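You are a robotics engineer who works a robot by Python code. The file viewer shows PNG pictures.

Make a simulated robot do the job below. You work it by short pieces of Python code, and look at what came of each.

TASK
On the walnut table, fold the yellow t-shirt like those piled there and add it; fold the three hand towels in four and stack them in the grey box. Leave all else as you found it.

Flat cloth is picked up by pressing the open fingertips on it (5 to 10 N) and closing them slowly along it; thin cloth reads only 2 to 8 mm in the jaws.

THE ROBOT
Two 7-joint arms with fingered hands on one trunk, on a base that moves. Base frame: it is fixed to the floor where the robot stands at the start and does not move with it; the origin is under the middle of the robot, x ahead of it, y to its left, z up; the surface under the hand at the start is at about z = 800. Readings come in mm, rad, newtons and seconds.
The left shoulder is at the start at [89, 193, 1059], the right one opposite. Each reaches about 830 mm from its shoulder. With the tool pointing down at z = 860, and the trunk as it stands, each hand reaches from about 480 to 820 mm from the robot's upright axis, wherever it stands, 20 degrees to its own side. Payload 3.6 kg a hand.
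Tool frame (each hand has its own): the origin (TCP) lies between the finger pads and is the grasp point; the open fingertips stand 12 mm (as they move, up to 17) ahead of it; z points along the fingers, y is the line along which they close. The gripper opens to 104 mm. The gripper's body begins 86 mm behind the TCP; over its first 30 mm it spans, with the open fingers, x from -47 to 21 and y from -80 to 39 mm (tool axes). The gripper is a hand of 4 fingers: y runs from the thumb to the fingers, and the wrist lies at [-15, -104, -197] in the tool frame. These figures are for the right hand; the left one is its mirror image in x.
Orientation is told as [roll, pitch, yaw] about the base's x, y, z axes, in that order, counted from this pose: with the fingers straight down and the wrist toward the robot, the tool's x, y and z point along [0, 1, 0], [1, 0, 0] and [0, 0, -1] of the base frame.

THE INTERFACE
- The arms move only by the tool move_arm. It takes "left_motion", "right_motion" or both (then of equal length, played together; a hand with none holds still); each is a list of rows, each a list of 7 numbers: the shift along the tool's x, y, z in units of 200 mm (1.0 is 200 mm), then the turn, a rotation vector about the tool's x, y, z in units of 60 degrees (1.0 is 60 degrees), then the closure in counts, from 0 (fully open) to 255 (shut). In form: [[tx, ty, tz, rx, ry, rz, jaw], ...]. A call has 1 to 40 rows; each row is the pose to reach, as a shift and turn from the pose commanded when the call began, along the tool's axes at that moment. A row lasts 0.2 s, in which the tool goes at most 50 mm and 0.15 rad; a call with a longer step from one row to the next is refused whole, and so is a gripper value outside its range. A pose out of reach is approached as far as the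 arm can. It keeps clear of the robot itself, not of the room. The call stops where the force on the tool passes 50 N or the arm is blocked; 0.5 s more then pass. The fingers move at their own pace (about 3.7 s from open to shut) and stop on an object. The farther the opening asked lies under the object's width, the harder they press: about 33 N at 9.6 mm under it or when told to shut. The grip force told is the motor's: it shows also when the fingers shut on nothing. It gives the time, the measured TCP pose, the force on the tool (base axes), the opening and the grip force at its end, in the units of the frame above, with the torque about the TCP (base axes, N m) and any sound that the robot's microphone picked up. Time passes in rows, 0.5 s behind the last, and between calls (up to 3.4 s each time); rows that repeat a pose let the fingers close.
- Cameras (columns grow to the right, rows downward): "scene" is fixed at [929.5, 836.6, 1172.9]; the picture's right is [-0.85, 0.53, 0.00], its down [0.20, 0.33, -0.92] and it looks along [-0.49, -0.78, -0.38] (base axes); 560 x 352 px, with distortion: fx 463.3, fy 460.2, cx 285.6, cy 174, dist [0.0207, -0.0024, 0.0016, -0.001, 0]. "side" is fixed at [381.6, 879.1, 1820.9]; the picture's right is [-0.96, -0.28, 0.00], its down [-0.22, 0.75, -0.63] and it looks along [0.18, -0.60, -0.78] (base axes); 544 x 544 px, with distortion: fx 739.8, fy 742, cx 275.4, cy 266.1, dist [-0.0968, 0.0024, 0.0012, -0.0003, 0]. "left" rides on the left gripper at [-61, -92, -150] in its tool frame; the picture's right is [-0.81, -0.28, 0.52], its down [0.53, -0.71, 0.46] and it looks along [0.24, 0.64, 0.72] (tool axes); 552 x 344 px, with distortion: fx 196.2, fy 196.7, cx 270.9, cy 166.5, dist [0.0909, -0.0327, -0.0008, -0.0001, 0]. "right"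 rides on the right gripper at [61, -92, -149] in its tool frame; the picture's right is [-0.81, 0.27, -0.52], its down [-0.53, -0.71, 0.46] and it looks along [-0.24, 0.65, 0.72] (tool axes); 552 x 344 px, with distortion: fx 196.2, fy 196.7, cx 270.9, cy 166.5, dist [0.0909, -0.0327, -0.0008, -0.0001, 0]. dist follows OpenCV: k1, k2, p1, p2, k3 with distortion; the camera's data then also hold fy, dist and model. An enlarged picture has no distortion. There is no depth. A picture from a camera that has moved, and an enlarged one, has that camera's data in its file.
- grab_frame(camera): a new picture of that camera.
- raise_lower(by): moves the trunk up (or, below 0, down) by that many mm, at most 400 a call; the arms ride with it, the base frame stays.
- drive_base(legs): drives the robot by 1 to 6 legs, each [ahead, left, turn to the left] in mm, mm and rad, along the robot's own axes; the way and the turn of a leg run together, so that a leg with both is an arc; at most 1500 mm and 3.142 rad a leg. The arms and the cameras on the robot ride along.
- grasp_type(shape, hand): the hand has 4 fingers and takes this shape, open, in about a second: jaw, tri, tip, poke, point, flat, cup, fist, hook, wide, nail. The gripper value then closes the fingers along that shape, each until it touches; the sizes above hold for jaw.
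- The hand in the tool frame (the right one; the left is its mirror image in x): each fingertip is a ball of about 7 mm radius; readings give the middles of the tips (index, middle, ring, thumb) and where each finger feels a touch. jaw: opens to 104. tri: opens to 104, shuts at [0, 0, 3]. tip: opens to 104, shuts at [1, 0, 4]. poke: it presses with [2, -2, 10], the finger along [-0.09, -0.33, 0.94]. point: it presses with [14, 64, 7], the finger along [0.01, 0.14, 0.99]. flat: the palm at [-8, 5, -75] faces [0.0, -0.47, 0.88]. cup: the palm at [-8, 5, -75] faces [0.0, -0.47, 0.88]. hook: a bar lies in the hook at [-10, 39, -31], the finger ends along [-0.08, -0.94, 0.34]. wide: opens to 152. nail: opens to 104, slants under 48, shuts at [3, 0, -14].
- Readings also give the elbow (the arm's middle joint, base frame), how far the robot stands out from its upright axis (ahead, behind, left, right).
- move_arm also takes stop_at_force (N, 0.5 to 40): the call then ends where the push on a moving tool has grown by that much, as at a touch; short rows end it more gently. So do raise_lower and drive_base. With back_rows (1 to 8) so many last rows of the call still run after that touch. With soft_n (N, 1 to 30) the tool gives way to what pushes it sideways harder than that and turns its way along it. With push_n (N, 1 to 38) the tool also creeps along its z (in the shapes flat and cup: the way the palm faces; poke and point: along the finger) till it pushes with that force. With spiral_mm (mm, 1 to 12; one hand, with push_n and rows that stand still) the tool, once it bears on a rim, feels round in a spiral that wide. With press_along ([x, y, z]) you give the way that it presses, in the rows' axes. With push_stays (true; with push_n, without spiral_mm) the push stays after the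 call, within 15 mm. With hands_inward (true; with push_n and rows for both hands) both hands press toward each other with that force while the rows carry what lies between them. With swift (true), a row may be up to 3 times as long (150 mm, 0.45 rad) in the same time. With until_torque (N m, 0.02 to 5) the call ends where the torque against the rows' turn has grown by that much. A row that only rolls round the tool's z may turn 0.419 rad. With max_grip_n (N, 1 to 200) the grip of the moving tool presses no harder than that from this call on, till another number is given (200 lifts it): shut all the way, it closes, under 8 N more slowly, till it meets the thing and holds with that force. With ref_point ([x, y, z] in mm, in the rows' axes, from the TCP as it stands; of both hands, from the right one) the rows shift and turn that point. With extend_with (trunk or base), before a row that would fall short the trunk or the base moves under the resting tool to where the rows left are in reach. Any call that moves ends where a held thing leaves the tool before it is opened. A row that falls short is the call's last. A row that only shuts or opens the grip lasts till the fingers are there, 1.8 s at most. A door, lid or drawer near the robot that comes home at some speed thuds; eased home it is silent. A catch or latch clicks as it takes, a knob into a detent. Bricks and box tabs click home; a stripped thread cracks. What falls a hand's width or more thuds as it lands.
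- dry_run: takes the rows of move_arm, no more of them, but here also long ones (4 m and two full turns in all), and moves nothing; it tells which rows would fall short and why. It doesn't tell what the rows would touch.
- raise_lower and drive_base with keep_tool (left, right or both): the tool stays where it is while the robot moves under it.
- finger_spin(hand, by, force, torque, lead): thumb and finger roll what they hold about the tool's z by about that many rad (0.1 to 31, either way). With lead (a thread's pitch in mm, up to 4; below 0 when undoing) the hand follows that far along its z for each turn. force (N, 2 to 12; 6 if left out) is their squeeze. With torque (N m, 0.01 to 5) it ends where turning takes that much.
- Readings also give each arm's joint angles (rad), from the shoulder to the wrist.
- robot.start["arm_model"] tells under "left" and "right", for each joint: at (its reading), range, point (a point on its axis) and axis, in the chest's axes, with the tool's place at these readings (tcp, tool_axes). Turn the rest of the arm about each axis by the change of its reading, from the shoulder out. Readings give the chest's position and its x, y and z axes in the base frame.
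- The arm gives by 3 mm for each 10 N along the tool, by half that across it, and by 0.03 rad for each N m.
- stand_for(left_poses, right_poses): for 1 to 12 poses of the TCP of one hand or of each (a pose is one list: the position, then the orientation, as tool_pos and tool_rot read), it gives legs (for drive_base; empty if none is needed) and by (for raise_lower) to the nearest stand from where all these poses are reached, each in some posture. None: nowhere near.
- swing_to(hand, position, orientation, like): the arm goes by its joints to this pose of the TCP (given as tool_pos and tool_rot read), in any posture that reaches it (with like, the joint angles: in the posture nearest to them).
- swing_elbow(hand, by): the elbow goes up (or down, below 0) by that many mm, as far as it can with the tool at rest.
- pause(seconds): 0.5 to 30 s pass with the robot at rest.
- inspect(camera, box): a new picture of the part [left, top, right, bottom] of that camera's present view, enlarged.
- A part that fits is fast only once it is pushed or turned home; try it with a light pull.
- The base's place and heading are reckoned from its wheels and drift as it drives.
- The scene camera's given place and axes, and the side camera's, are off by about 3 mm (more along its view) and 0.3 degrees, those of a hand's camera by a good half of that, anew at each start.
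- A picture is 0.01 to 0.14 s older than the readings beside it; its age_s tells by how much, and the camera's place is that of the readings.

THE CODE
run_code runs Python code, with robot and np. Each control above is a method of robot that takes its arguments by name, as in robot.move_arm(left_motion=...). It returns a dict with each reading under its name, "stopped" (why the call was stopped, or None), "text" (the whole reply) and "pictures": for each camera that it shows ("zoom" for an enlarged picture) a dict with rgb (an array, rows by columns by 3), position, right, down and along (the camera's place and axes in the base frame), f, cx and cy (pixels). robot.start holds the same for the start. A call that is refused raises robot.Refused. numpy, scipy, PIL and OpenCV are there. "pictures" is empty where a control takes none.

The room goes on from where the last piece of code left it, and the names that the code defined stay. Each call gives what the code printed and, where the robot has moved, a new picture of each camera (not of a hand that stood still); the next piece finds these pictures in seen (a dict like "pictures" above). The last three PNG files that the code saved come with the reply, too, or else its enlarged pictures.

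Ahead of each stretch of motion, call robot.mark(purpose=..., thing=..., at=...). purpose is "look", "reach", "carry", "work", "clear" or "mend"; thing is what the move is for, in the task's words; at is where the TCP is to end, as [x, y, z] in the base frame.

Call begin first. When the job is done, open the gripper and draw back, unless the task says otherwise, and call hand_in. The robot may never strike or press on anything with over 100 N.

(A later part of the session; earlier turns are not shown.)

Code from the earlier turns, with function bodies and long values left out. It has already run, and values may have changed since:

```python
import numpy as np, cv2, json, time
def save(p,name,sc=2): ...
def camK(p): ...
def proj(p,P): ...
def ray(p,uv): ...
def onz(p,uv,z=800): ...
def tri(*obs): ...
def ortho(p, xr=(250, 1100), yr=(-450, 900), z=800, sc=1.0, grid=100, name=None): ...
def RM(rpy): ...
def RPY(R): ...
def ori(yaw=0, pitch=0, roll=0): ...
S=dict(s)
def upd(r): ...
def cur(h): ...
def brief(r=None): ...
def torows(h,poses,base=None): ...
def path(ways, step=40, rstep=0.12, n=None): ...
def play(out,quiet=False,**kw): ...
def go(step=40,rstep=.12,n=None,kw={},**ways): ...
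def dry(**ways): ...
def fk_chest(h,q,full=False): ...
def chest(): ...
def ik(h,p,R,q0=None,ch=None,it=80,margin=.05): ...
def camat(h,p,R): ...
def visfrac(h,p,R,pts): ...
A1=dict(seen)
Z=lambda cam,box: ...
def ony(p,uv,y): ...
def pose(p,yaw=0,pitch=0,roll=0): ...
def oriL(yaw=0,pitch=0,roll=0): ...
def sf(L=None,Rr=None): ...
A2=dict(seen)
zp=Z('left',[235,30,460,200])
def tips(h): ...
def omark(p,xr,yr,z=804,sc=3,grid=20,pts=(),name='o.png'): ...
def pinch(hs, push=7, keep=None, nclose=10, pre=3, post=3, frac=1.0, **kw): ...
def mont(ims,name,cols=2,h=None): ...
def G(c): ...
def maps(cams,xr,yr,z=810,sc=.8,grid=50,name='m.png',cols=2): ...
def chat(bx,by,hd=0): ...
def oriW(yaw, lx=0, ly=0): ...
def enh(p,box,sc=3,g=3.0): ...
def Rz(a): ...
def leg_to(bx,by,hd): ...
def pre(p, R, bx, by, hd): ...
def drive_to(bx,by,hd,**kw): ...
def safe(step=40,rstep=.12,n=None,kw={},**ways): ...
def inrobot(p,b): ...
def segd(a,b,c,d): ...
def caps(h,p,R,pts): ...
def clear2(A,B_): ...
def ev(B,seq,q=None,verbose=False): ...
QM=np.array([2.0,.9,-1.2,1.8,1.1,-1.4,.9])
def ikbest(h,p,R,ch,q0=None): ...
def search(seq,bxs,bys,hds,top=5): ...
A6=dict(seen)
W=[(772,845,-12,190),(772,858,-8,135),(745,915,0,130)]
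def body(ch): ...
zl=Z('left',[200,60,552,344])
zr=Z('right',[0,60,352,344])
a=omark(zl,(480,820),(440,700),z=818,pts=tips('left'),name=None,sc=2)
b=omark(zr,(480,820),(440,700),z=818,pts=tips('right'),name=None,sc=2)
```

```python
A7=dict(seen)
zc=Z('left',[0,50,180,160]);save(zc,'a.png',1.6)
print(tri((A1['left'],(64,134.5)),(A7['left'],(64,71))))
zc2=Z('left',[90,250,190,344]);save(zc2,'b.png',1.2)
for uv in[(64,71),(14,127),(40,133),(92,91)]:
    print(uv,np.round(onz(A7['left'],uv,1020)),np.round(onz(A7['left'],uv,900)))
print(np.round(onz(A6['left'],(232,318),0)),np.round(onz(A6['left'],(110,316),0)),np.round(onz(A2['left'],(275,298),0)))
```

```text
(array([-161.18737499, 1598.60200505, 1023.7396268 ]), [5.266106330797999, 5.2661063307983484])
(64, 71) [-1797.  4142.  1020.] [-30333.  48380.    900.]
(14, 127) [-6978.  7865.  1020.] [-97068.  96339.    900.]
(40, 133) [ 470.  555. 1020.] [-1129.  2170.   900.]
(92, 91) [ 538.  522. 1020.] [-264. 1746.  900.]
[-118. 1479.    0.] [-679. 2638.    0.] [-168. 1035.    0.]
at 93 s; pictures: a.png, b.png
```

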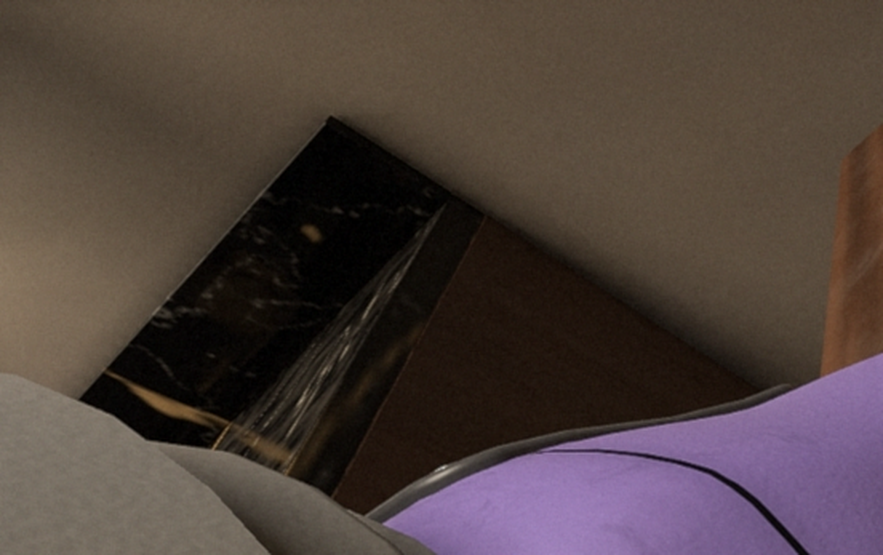

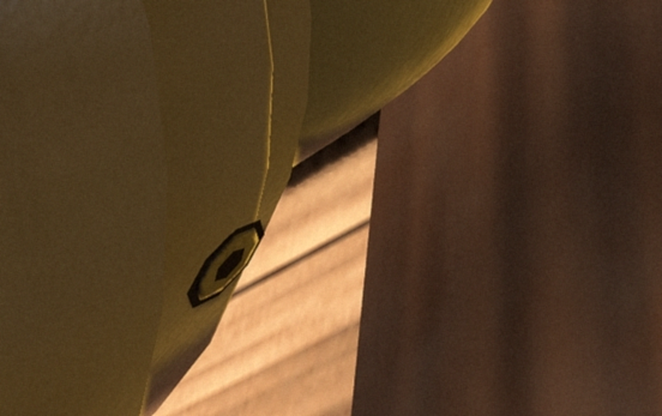

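```python
robot.mark(purpose='reach',thing='yellow t-shirt',at=[534,508,818])
safe(left=[([536,508,850],oriW(90,0,4),143),([534,508,823],oriW(90,0,5),143)],right=[([756,498,850],oriW(90,0,4),143),([755,497,823],oriW(90,0,5),143)],step=20);brief();print(tips('left'),tips('right'))
robot.mark(purpose='work',thing='yellow t-shirt',at=[534,522,815])
r=pinch(['left','right'],keep={'left':.8,'right':.8},push=8,quiet=True,nclose=12,pre=5);print(S['left_fingertips'],S['right_fingertips'])
zl=Z('left',[200,130,380,280]);zr=Z('right',[150,130,340,290]);mont([zl,zr],'m.png')
```

```text
t 93.9 stopped None base [118.1, 230.9, 0.71] trunk [-291.0, 245.0]
  left [534.0, 508.6, 823.4] [-0.1, -4.9, 90.0] F [-0.1, 0.0, 0.4] w 45.3 g 0.0 elb [325.0, 596.0, 1066.0]
  right [755.2, 497.6, 823.6] [0.1, -5.3, 89.9] F [0.0, 0.1, 1.0] w 43.9 g 0.0 elb [610.0, 137.0, 977.0]
[[541.00154908 539.22286026 822.13954784]
 [523.20170618 538.62451016 822.05254302]
 [506.39594036 540.58392935 824.89805025]
 [533.71251339 478.58720264 817.60005639]] [[749.64654371 527.40610119 822.87511696]
 [766.04556441 527.64383138 822.16405829]
 [783.45420845 529.56483646 824.92247311]
 [755.64101632 468.21591451 817.74500003]]
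t 98.6 stopped None base [118.1, 230.9, 0.71] trunk [-291.0, 245.0]
  left [533.8, 524.2, 816.4] [-0.3, -5.2, 90.1] F [-1.0, -1.2, 7.5] w 8.1 g 32.4 elb [319.0, 604.0, 1062.0]
  right [754.2, 513.7, 817.2] [0.0, -5.6, 90.1] F [0.2, -2.4, 8.2] w 12.2 g 32.6 elb [609.0, 153.0, 973.0]
[[-7.7, 16.1, 4.3], [11.5, 8.3, 1.7], [28.4, 6.7, 1.1], [-4.0, 0.1, -0.8]] [[3.1, 13.8, 3.1], [-9.9, 13.6, 3.7], [-27.8, 8.9, 0.9], [2.0, -3.3, -1.2]]
at 99 s; pictures: scene, right, left, side, m.png
```

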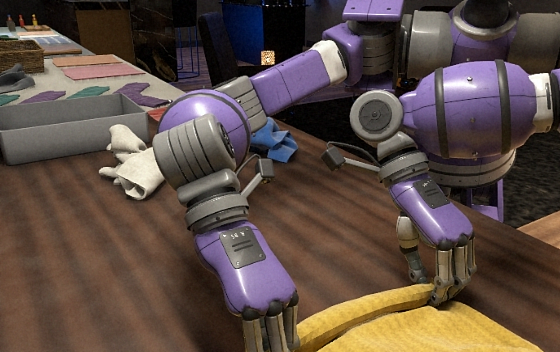

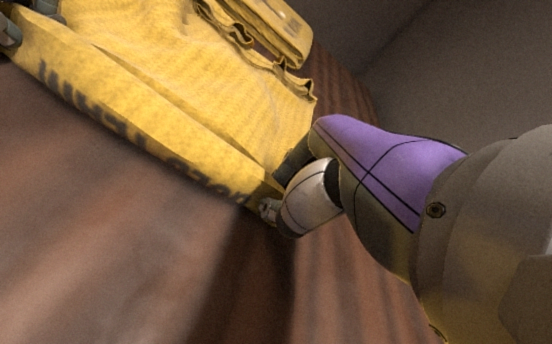

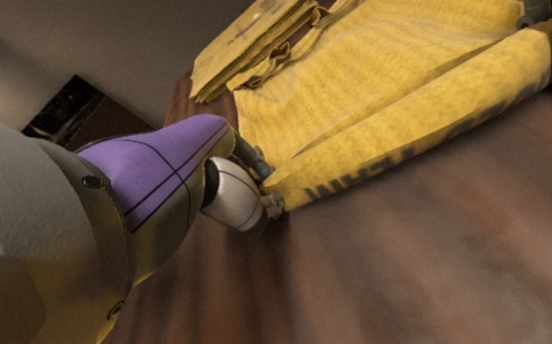

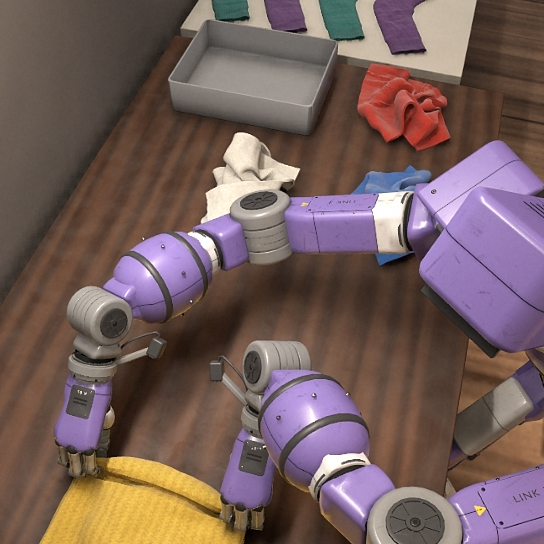

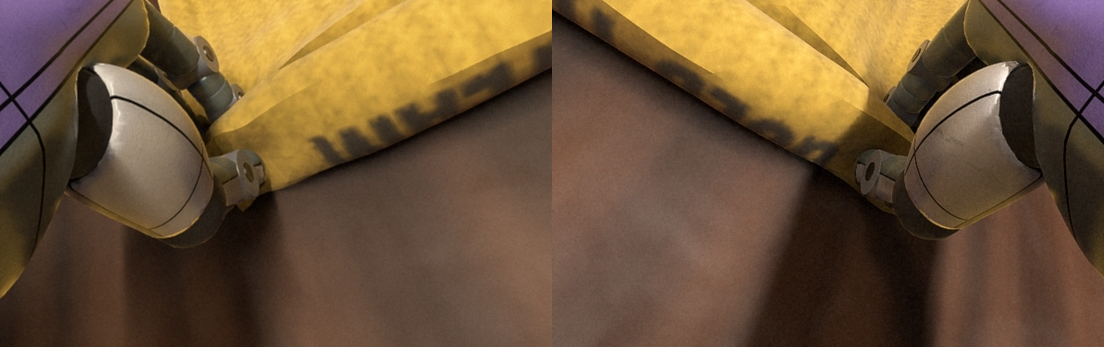

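```python
robot.mark(purpose='carry',thing='yellow t-shirt',at=[540,660,1210])
W=[(530,850,8,0),(610,1000,32,1),(665,1205,65,3)]
safe(left=[([534+d,y+5,z],oriW(90,0,l),255) for y,z,l,d in W],right=[([754+d,y-5,z],oriW(90,0,l),255) for y,z,l,d in W],step=25);brief()
```

```text
Traceback (most recent call last):
  File "code57", line 4, in <module>
    safe(left=[([534+d,y+5,z],oriW(90,0,l),255) for y,z,l,d in W],right=[([754+d,y-5,z],oriW(90,0,l),255) for y,z,l,d in W],step=25);brief()
    ~~~~^^^^^^^^^^^^^^^^^^^^^^^^^^^^^^^^^^^^^^^^^^^^^^^^^^^^^^^^^^^^^^^^^^^^^^^^^^^^^^^^^^^^^^^^^^^^^^^^^^^^^^^^^^^^^^^^^^^^^^^^^^^^
  File "code31", line 22, in safe
    raise RuntimeError(r['text'])
RuntimeError: left hand would fall short: row 15, 16, 17, 18, 19 (row 15: the arm would meet the robot's body; short by 25.0 mm and 0.07 rad; another posture of the arm reaches the last pose; with extend_with the robot looks for a place from which the rows are in reach)
left fingertips at the last pose, as now bent (base frame): [[548.0, 683.0, 1213.0], [530.0, 678.0, 1207.0], [512.0, 677.0, 1207.0], [544.0, 672.0, 1201.0]]
right fingertips at the last pose, as now bent (base frame): [[755.0, 673.0, 1211.0], [768.0, 672.0, 1210.0], [786.0, 669.0, 1207.0], [756.0, 662.0, 1197.0]]
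at 99 s; pictures: scene, side
```

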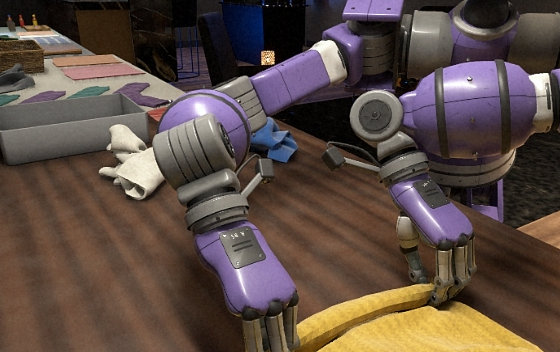

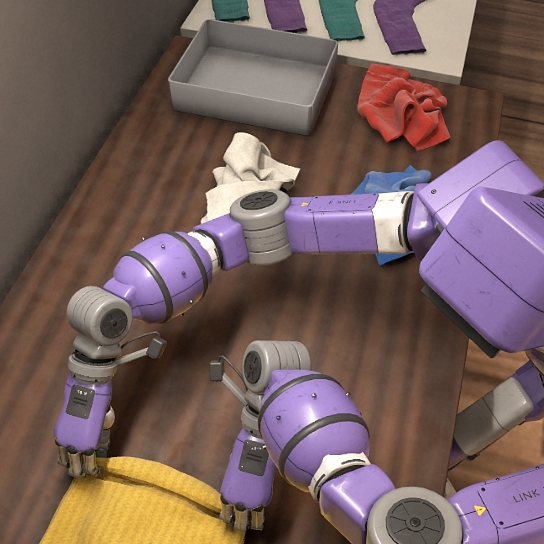

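```python
def pair(c,psi,lean,half=110.3,j=255,dyaw=0):
    # psi: the way the hands face; lean: tips ahead by that much
    l=Rz(np.radians(psi))@[0,half,0];c=np.array(c,float)
    M=Rz(np.radians(psi))
    return (c+l,M@oriW(-dyaw,lean),j),(c-l,M@oriW(dyaw,lean),j)
def pairs(W,**k):
    P=[pair(*w,**k) for w in W];return dict(left=[p[0] for p in P],right=[p[1] for p in P])
def test(ways,step=40,rstep=.12):
    out=path(ways,step,rstep);N=len(next(iter(out.values())));k=int(np.ceil(N/40))
    r=robot.dry_run(**{h+'_motion':torows(h,o[::-1][::k][::-1]) for h,o in out.items()})
    t=[l for l in r['text'].split('\n') if 'fingertips' not in l];print(N,t);return 'every row is in reach' in r['text']
BP=(-155,720,10)
cP,RP=pre([385,1011,1215],ori(0),*BP);psiP=np.degrees(RPY(RP)[2]);print(cP,psiP)
cands=[[([644,530,850],92,8),([648,630,990],90,35),([650,715,1110],84,60),([615,760,1200],70,72),(cP,psiP,72)],
[([644,530,850],92,8),([650,640,980],90,40),([660,730,1100],82,68),([620,770,1200],66,78),(cP,psiP,75)]]
for W in cands: test(pairs(W),25)
```

```text
[ 434.0357639   756.69995539 1215.        ] 30.68000345428844
32 ['every row is in reach']
33 ['every row is in reach']
at 99 s; pictures: scene, side
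```

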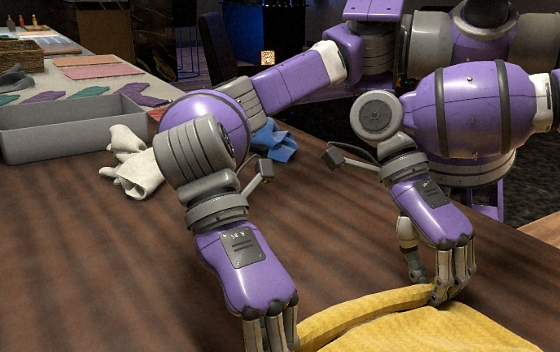

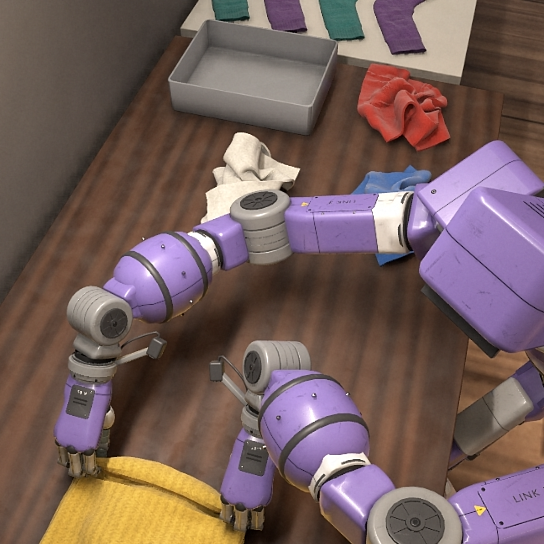

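```python
W=[([644,530,850],88,8),([648,630,990],88,35),([650,715,1110],84,60),([615,760,1205],70,72),(cP,psiP,72)]
robot.mark(purpose='carry',thing='yellow t-shirt',at=[434,757,1215])
safe(**pairs(W),step=22);brief()
```

```text
t 106.6 stopped None base [118.1, 230.9, 0.71] trunk [-291.0, 245.0]
  left [381.1, 854.7, 1210.8] [-0.1, -71.6, 30.7] F [0.3, 0.2, -0.9] w 1.8 g 33.2 elb [-91.0, 710.0, 1093.0]
  right [491.9, 666.0, 1208.9] [-1.9, -71.6, 32.7] F [-0.1, 0.8, -0.2] w 2.8 g 33.2 elb [509.0, 384.0, 1031.0]
at 107 s; pictures: scene, right, left, side
```

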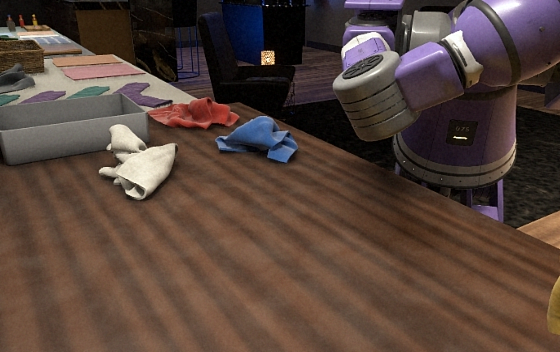

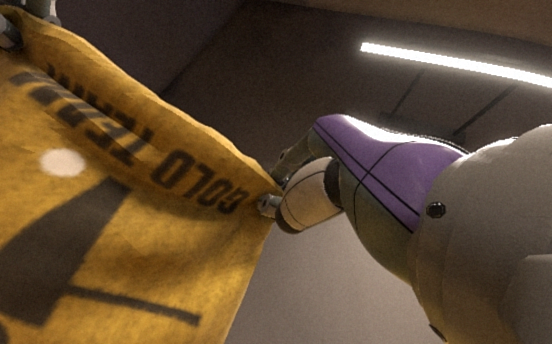

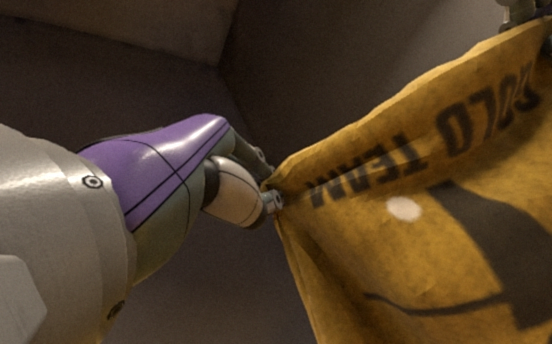

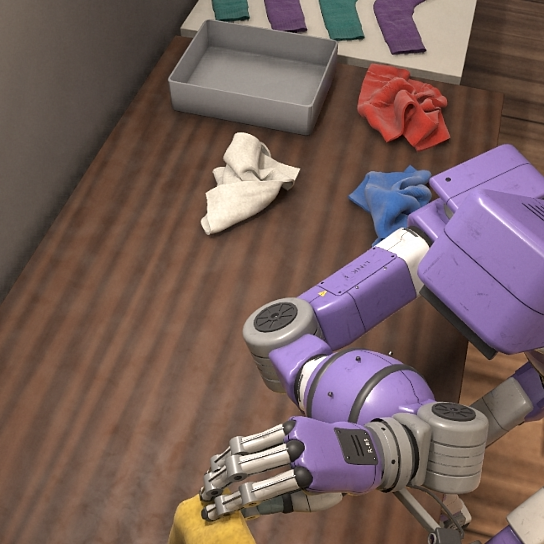

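```python
def overlay(z,P,r=7,col=(0,255,255)):
    im=z['rgb'].copy()
    for q in P:
        uv=proj(z,q);d=np.linalg.norm(np.array(q)-z['position'])
        if uv[0]>-1000: cv2.circle(im,(int(round(uv[0])),int(round(uv[1]))),max(2,int(r*z['f']/d)),col,1,cv2.LINE_AA)
    return im
za=Z('side',[170,430,300,544]);zb=Z('scene',[480,250,560,352])
mont([overlay(za,tips('right')),zb],'m.png')
C,v=ray(G('scene'),(557,335));
for d in(450,500,550,600): print(np.round(C+v*d))
print(tips('right'),S['left_fingertips'],S['right_fingertips'])
```

```text
[590. 701. 910.]
[552. 686. 881.]
[515. 671. 852.]
[477. 656. 823.]
[[ 495.9894583   677.11437195 1221.67251216]
 [ 504.59571045  660.54001143 1217.81725636]
 [ 507.4897442   643.78314574 1211.90354171]
 [ 489.74116526  669.11547572 1207.15264669]] [[-8.1, 18.1, 6.2], [10.2, 2.3, 0.9], [28.1, 2.3, 1.2], [-6.0, 2.9, -1.5]] [[7.3, 15.1, 4.7], [-11.3, 10.9, 4.9], [-27.1, 3.2, 1.0], [3.8, -1.7, 0.3]]
at 109 s; pictures: m.png
```

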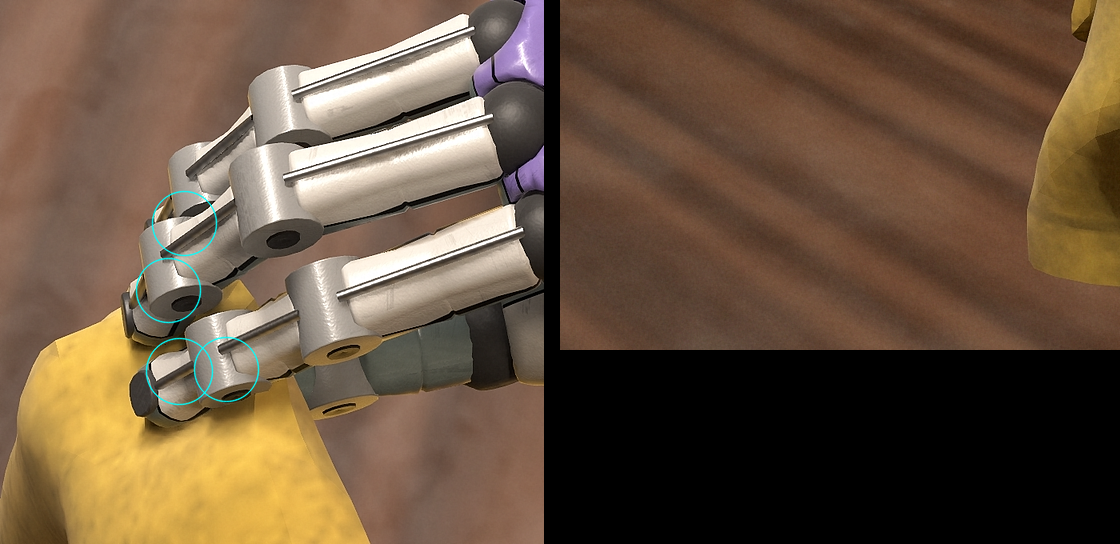

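```python
robot.mark(purpose='carry',thing='yellow t-shirt',at=[358,1002,1210])
drive_to(-185,710,10);brief()
```

```text
t 114.8 stopped None base [-197.2, 725.3, 0.187] trunk [-290.0, 246.0]
  left [347.8, 1130.7, 1210.4] [-0.2, -71.6, 0.4] F [0.1, -0.1, -0.6] w 2.1 g 32.9 elb [-132.0, 1244.0, 1093.0]
  right [348.4, 912.4, 1209.2] [-1.5, -71.7, 1.8] F [0.4, 0.9, -0.4] w 2.5 g 32.9 elb [220.0, 660.0, 1031.0]
at 115 s; pictures: scene, right, left, side
```

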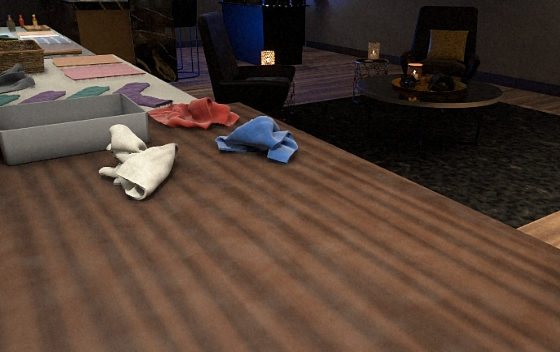

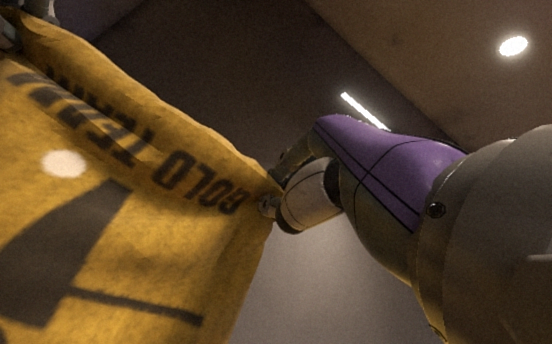

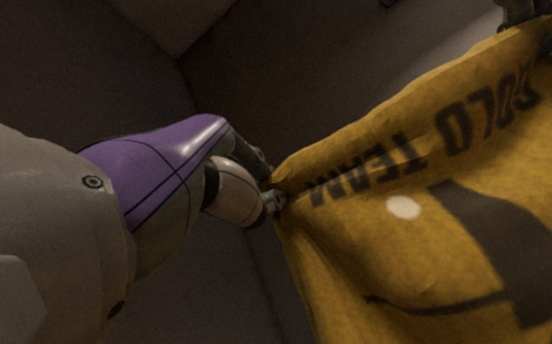

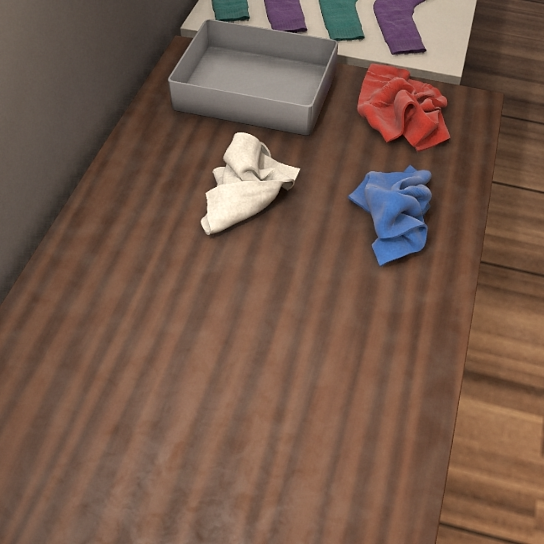

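```python
SEEDS={h:[S[h+'_joint angles'],QM] for h in('left','right')}
def st(c,psi,lean):
    a,b=pair(c,psi,lean);return {'left':a[:2],'right':b[:2]}
for lean in(35,45,55):
  for x,z in((560,1040),(585,1020)):
    print(lean,x,ev((-197,725,10.7),[st([x,1011,z],0,lean)]),[ev((bx,750,10.7),[st([x,1011,z],0,lean)]) for bx in(40,70,100)])
for bx in(40,70,100):
    print(bx,[ev((bx,750,10.7),[st([740,1011,858],0,l)]) for l in(0,-10,-20)])
W=[([385,1013,1200],0,70),([470,1011,1125],0,56),([575,1011,1025],0,45)]
test(pairs(W),22)
c=camat('left',*pair([575,1011,1025],0,45)[0][:2]);print(np.round(proj(c,[[1040,1275,800],[700,1275,800],[722,1148,838],[722,875,838]])))
```

```text
35 560 (0, 43, 957) [(0, 43, 828), (0, 12, 1017), (0, -15, 1001)]
35 585 (1, 43, 962) [(0, 43, 832), (0, 43, 814), (0, 20, 1009)]
45 560 (0, 43, 935) [(0, 43, 827), (0, 43, 812), (0, 24, 796)]
45 585 (0, 43, 937) [(0, 43, 857), (0, 43, 816), (0, 43, 800)]
55 560 (0, 43, 919) [(0, 43, 853), (0, 43, 816), (0, 22, 804)]
55 585 (0, 43, 920) [(0, 43, 855), (0, 43, 840), (0, 43, 808)]
40 [(1, 43, 901), (2, 43, 952), (37, 43, 1008)]
70 [(0, 43, 877), (0, 43, 910), (9, 43, 976)]
100 [(0, 43, 857), (0, 43, 882), (0, 43, 915)]
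15 ['every row is in reach']
[[295. 230.]
 [285. 328.]
 [336. 271.]
 [521. 190.]]
at 116 s; pictures: scene, side
```

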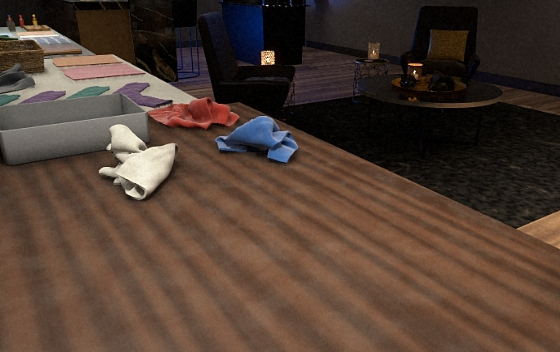

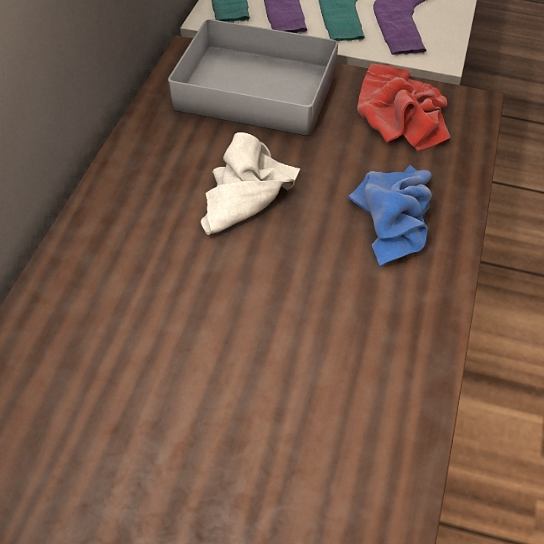

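```python
robot.mark(purpose='carry',thing='yellow t-shirt',at=[450,1011,1110])
safe(**pairs([([385,1013,1192],0,68),([452,1011,1112],0,50)]),step=22);brief()
```

```text
t 117.8 stopped None base [-197.2, 725.4, 0.187] trunk [-290.0, 246.0]
  left [452.4, 1121.4, 1111.9] [0.3, -50.2, -0.3] F [0.1, -0.7, -0.6] w 1.8 g 32.6 elb [-42.0, 1221.0, 1131.0]
  right [451.8, 900.4, 1112.3] [0.0, -50.2, -0.1] F [0.6, 0.6, 0.3] w 1.8 g 33.3 elb [224.0, 638.0, 1008.0]
at 118 s; pictures: scene, right, left, side
```

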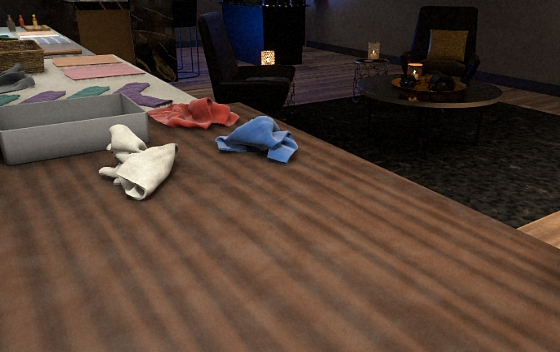

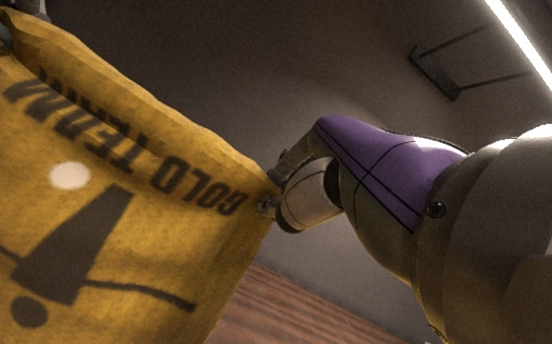

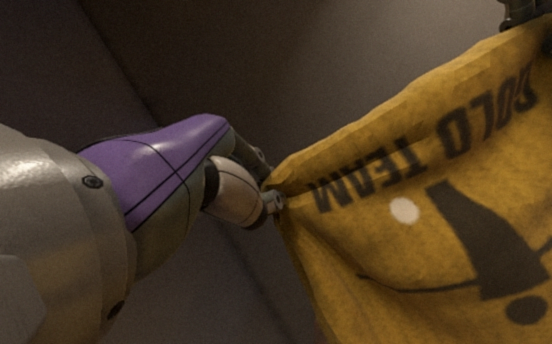

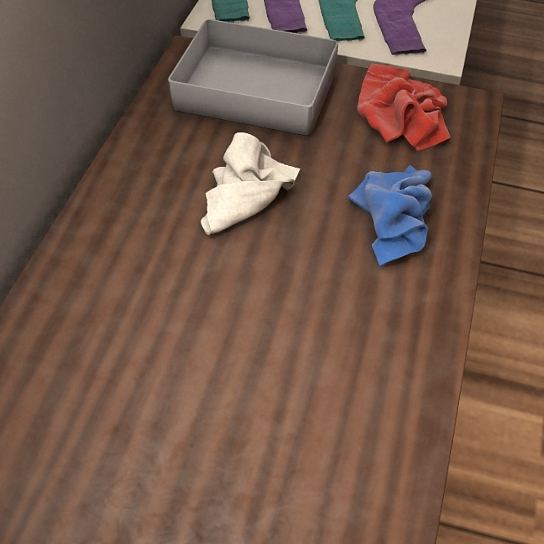

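```python
for uv in[(256,263.5),(330,301),(400,337)]: print(np.round(onz(seen['right'],uv,800)))
robot.mark(purpose='carry',thing='yellow t-shirt',at=[568,1011,975])
b=S['robot x, y, heading'];drive_to(b[0]+108,b[1],np.degrees(b[2]));brief()
safe(**pairs([([568,1011,985],0,22)]),step=22);brief()
```

```text
[1034.  604.  800.]
[1046.  197.  800.]
[1059. -283.  800.]
t 120.5 stopped None base [-84.4, 726.4, 0.187] trunk [-289.0, 247.0]
  left [558.0, 1120.4, 1112.1] [0.0, -49.8, 0.0] F [0.1, -0.2, -0.8] w 1.8 g 33.4 elb [64.0, 1220.0, 1133.0]
  right [558.1, 899.8, 1112.0] [0.0, -50.2, -0.1] F [0.3, 0.8, -0.1] w 0.7 g 32.5 elb [330.0, 638.0, 1008.0]
t 122.9 stopped None base [-84.2, 726.4, 0.187] trunk [-289.0, 247.0]
  left [567.8, 1120.8, 984.8] [-0.1, -22.1, 0.0] F [-0.5, -0.6, -0.5] w 1.8 g 32.8 elb [114.0, 1195.0, 1138.0]
  right [568.3, 900.5, 984.7] [0.1, -22.1, 0.0] F [0.0, 0.5, 0.3] w 0.2 g 33.6 elb [328.0, 638.0, 994.0]
at 123 s; pictures: scene, right, left, side
```

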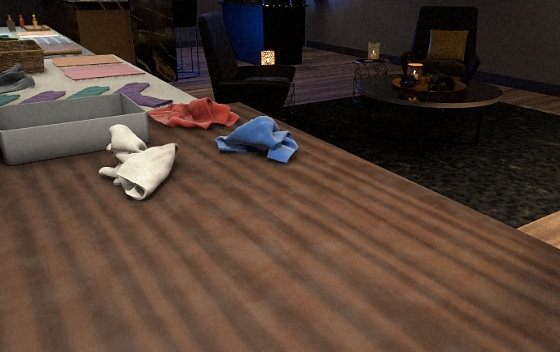

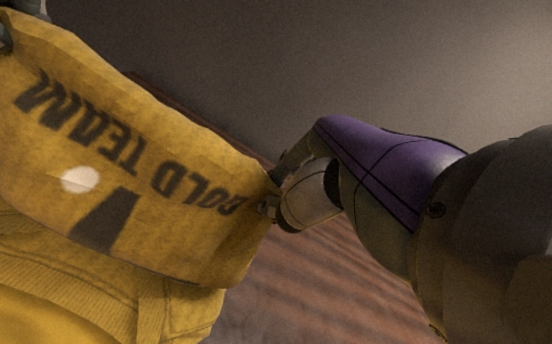

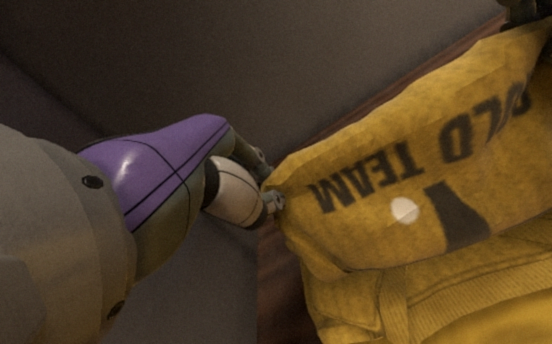

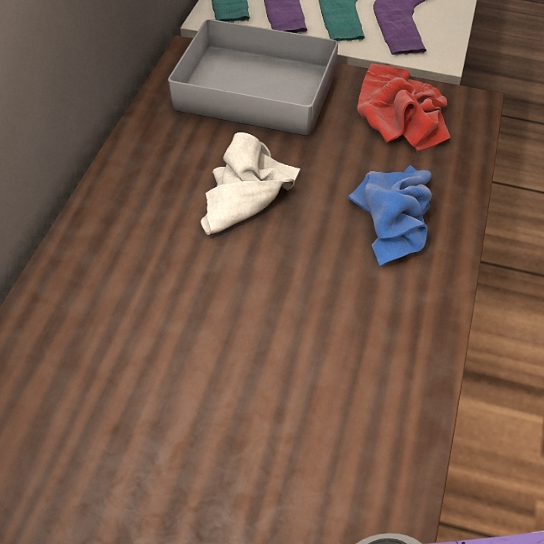

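```python
A8=dict(seen)
zl=Z('left',[230,150,552,344]);zr=Z('right',[0,150,322,344]);mont([zl,zr],'m.png');save(zr,'a.png',2)
maps([zl,zr],(400,800),(800,1300),z=850,sc=1.3,name='m2.png')
for uv in[(259,250),(257,340)]: print('left edge',np.round(onz(A8['left'],uv,800)))
for uv in[(330,130),(500,15)]: print('far edge L',np.round(onz(A8['left'],uv,800)))
for uv in[(125,71),(250,150)]: print('far edge R',np.round(onz(A8['right'],uv,800)))
for uv in[(246,115),(355,5)]: print('A2 left edge',np.round(onz(A2['left'],uv,800)))
```

```text
left edge [ 709. 1277.  800.]
left edge [ 564. 1282.  800.]
far edge L [ 999. 1001.  800.]
far edge L [1016.  532.  800.]
far edge R [1010. 1282.  800.]
far edge R [1030.  888.  800.]
A2 left edge [ 425. 1291.  800.]
A2 left edge [ 903. 1273.  800.]
at 128 s; pictures: m.png, a.png, m2.png
```

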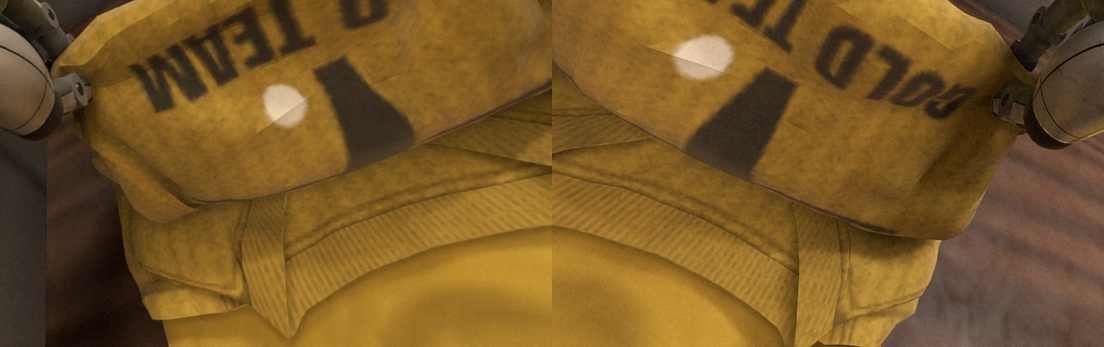

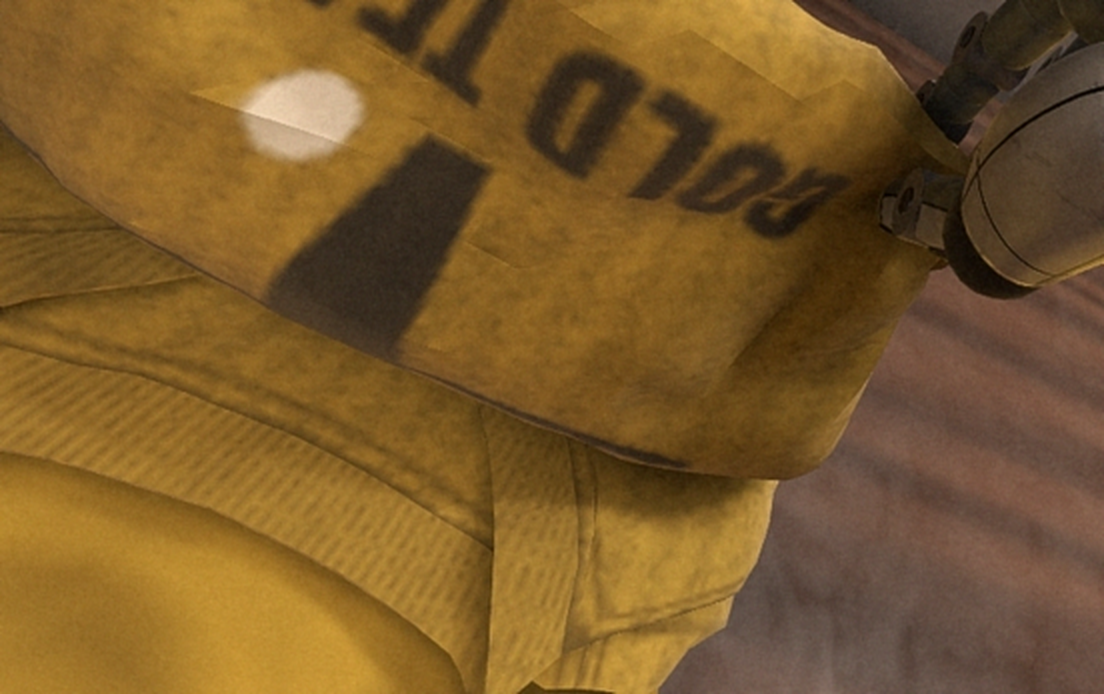

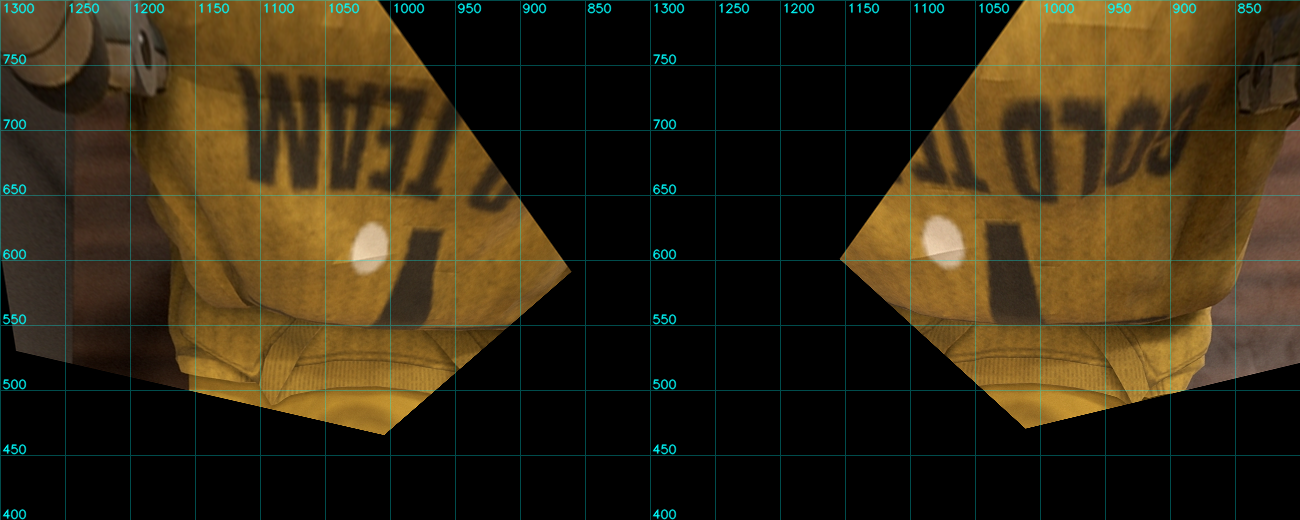

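```python
zl=Z('left',[300,260,552,344]);zr=Z('right',[0,250,252,344])
def ocon(p,xr,yr,z,sc=2,grid=20):
    im=ortho(p,xr=xr,yr=yr,z=z,sc=sc,grid=0).astype(np.float32)
    m=im.sum(2)>30;mu=im[m].mean(0);im=np.clip((im-mu)*2.0+[150,120,60],0,255);im[~m]=0;im=im.astype(np.uint8)
    H,W=im.shape[:2]
    for x in range(int(np.ceil(xr[0]/grid)*grid),int(xr[1])+1,grid):
        r=int((xr[1]-x)*sc);cv2.line(im,(0,r),(10,r),(0,255,255),1);cv2.putText(im,str(x),(12,r+3),0,.35,(0,255,255),1,cv2.LINE_AA)
    for y in range(int(np.ceil(yr[0]/grid)*grid),int(yr[1])+1,grid*2):
        c=int((yr[1]-y)*sc);cv2.line(im,(c,0),(c,10),(0,255,255),1);cv2.putText(im,str(y),(c-12,22),0,.35,(0,255,255),1,cv2.LINE_AA)
    return im
mont([ocon(zl,(360,560),(860,1180),836),ocon(zr,(360,560),(860,1180),836),ocon(zp,(360,560),(860,1180),836)],'m.png')
maps([G('left'),G('right')],(850,1100),(500,1350),z=800,sc=.8,name='m2.png')
```

```text
at 128 s; pictures: m.png, m2.png
```

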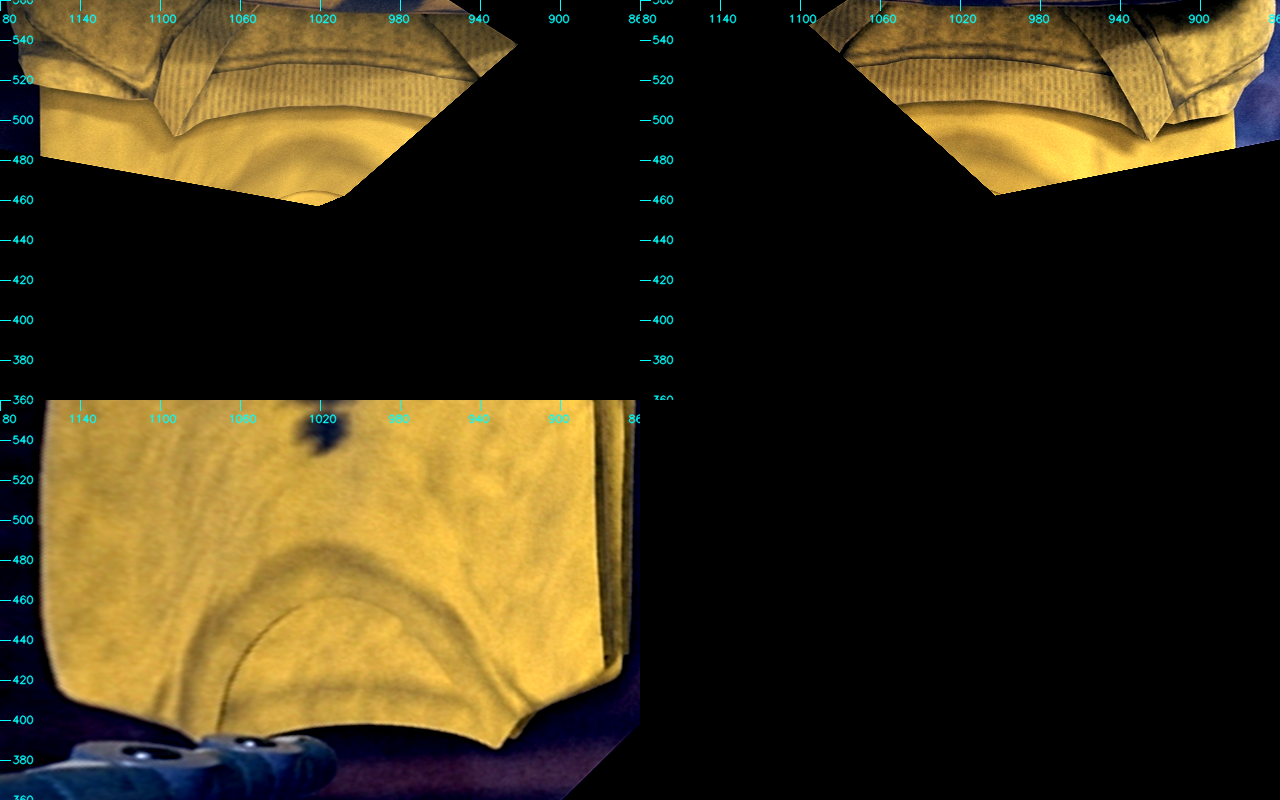

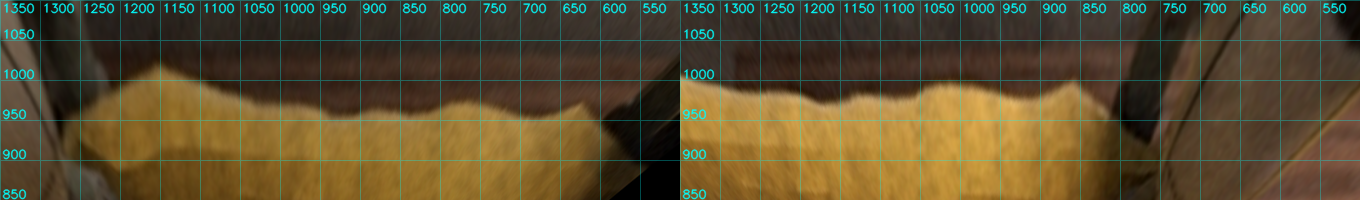

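```python
for x,lean in[(520,30),(550,30),(550,25),(580,25),(520,35)]:
    print(x,lean,end=' ');test(pairs([([555,1012,1080],0,lean-3),([x,1012,1212],0,lean)]),22)
    c=camat('right',*pair([x,1012,1212],0,lean)[1][:2]);print(np.round(proj(c,[[x,1012,900],[x,1012,850],[x,950,850]])).tolist())
```

```text
520 30 12 ['every row is in reach']
[[45.0, 341.0], [38.0, 358.0], [84.0, 374.0]]
550 30 12 ['every row is in reach']
[[45.0, 341.0], [38.0, 358.0], [84.0, 374.0]]
550 25 12 ['every row is in reach']
[[64.0, 318.0], [57.0, 333.0], [101.0, 347.0]]
580 25 12 ['every row is in reach']
[[64.0, 318.0], [57.0, 333.0], [101.0, 347.0]]
520 35 12 ['every row is in reach']
[[27.0, 364.0], [22.0, 381.0], [68.0, 402.0]]
at 128 s; pictures: scene, side
```

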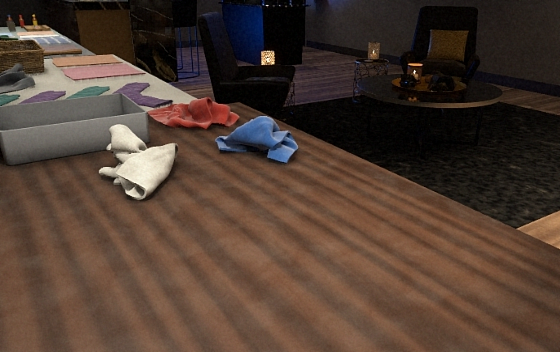

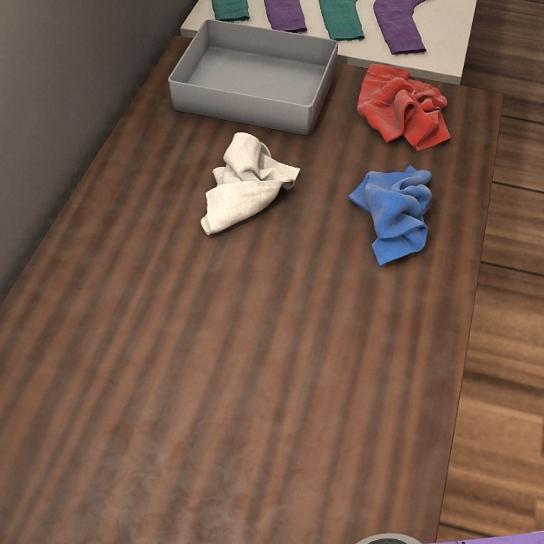

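```python
ok=None
for x,lean in[(510,20),(525,20),(545,20),(530,25)]:
    w=pairs([([548,1012,1080],0,20),([x,1012,1218],0,lean)])
    if test(w,22): ok=w;print(x,lean);break
robot.mark(purpose='mend',thing='yellow t-shirt',at=[x,1012,1218])
safe(**ok,step=25);brief()
zl=Z('left',[280,170,552,344]);zr=Z('right',[0,170,272,344]);mont([zl,zr],'m.png')
```

```text
13 ['every row is in reach']
510 20
t 130.6 stopped None base [-84.2, 726.4, 0.187] trunk [-289.0, 247.0]
  left [511.2, 1122.3, 1218.1] [-0.1, -19.8, 0.3] F [-0.5, -0.8, -0.7] w 1.8 g 33.0 elb [126.0, 1170.0, 1183.0]
  right [510.4, 902.4, 1218.4] [-0.3, -19.9, 0.2] F [0.3, 0.2, -0.6] w 0.2 g 32.7 elb [284.0, 644.0, 1225.0]
at 132 s; pictures: scene, right, left, side, m.png
```

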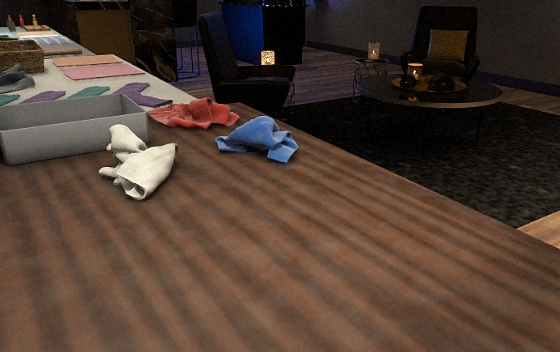

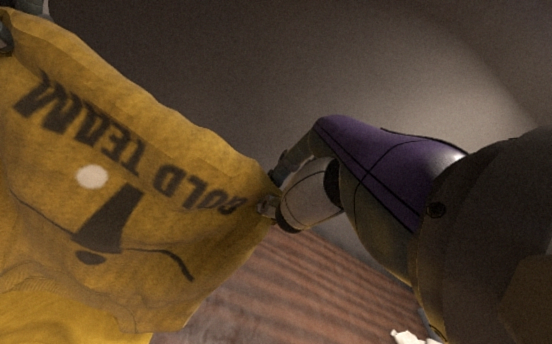

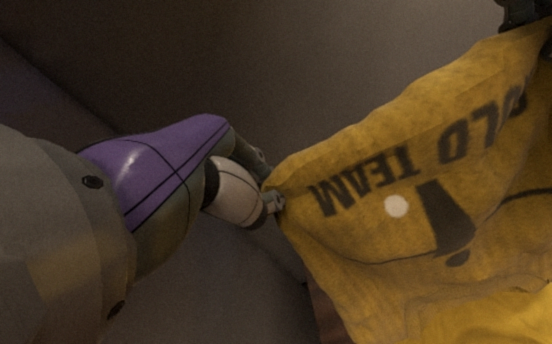

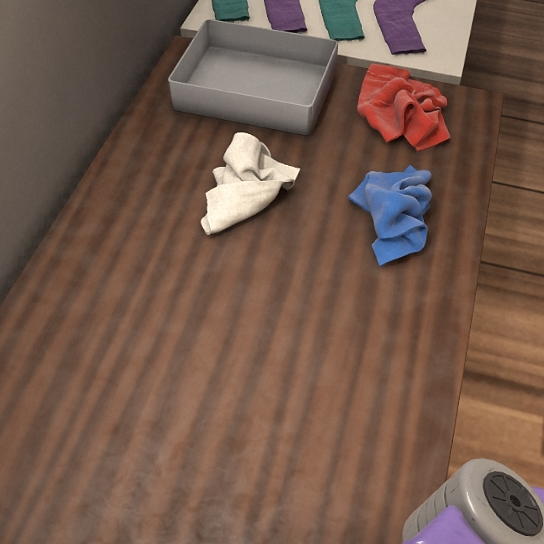

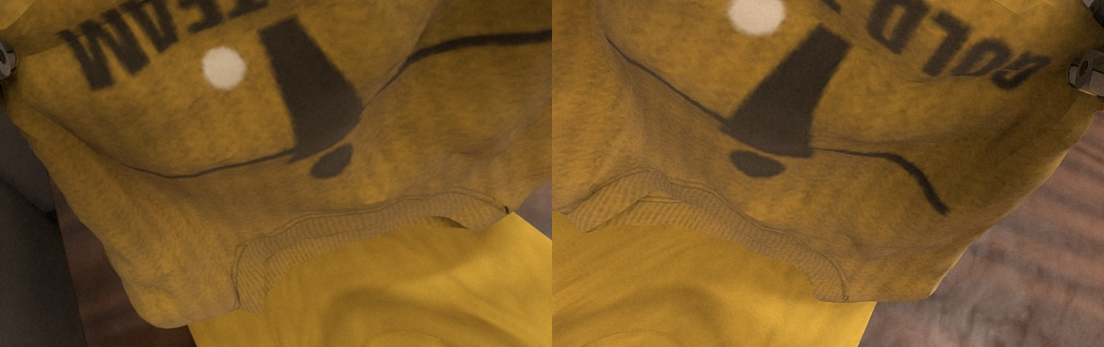

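```python
print(tri((zl,(470,229)),(zr,(268,301))),tri((zl,(258,314)),(zr,(33,232))))
print(tri((zl,(331,161)),(zr,(204,163))),tri((zl,(224,67)),(zr,(205,10))))
print(tri((zl,(510,211)),(zr,(378,298))))
za=Z('left',[340,250,552,344]);zb=Z('right',[0,250,212,344]);mont([cv2.convertScaleAbs(za['rgb'],alpha=1.5),cv2.convertScaleAbs(zb['rgb'],alpha=1.5)],'m.png')
```

```text
(array([495.30502813, 933.68030188, 881.55023122]), [3.3302515504675028, 3.3302515504676227]) (array([ 487.96759856, 1095.88583308,  881.32814673]), [3.895572358421024, 3.8955723584208455])
(array([ 484.78121161, 1009.46960318, 1072.72954748]), [1.6774477092661246, 1.6774477092660551]) (array([ 494.07180715, 1033.48333606, 1166.54359407]), [1.5130740666465305, 1.5130740666463098])
(array([571.75460084, 815.84115033, 679.03481581]), [28.38992252546334, 28.389922525463376])
at 132 s; pictures: m.png
```

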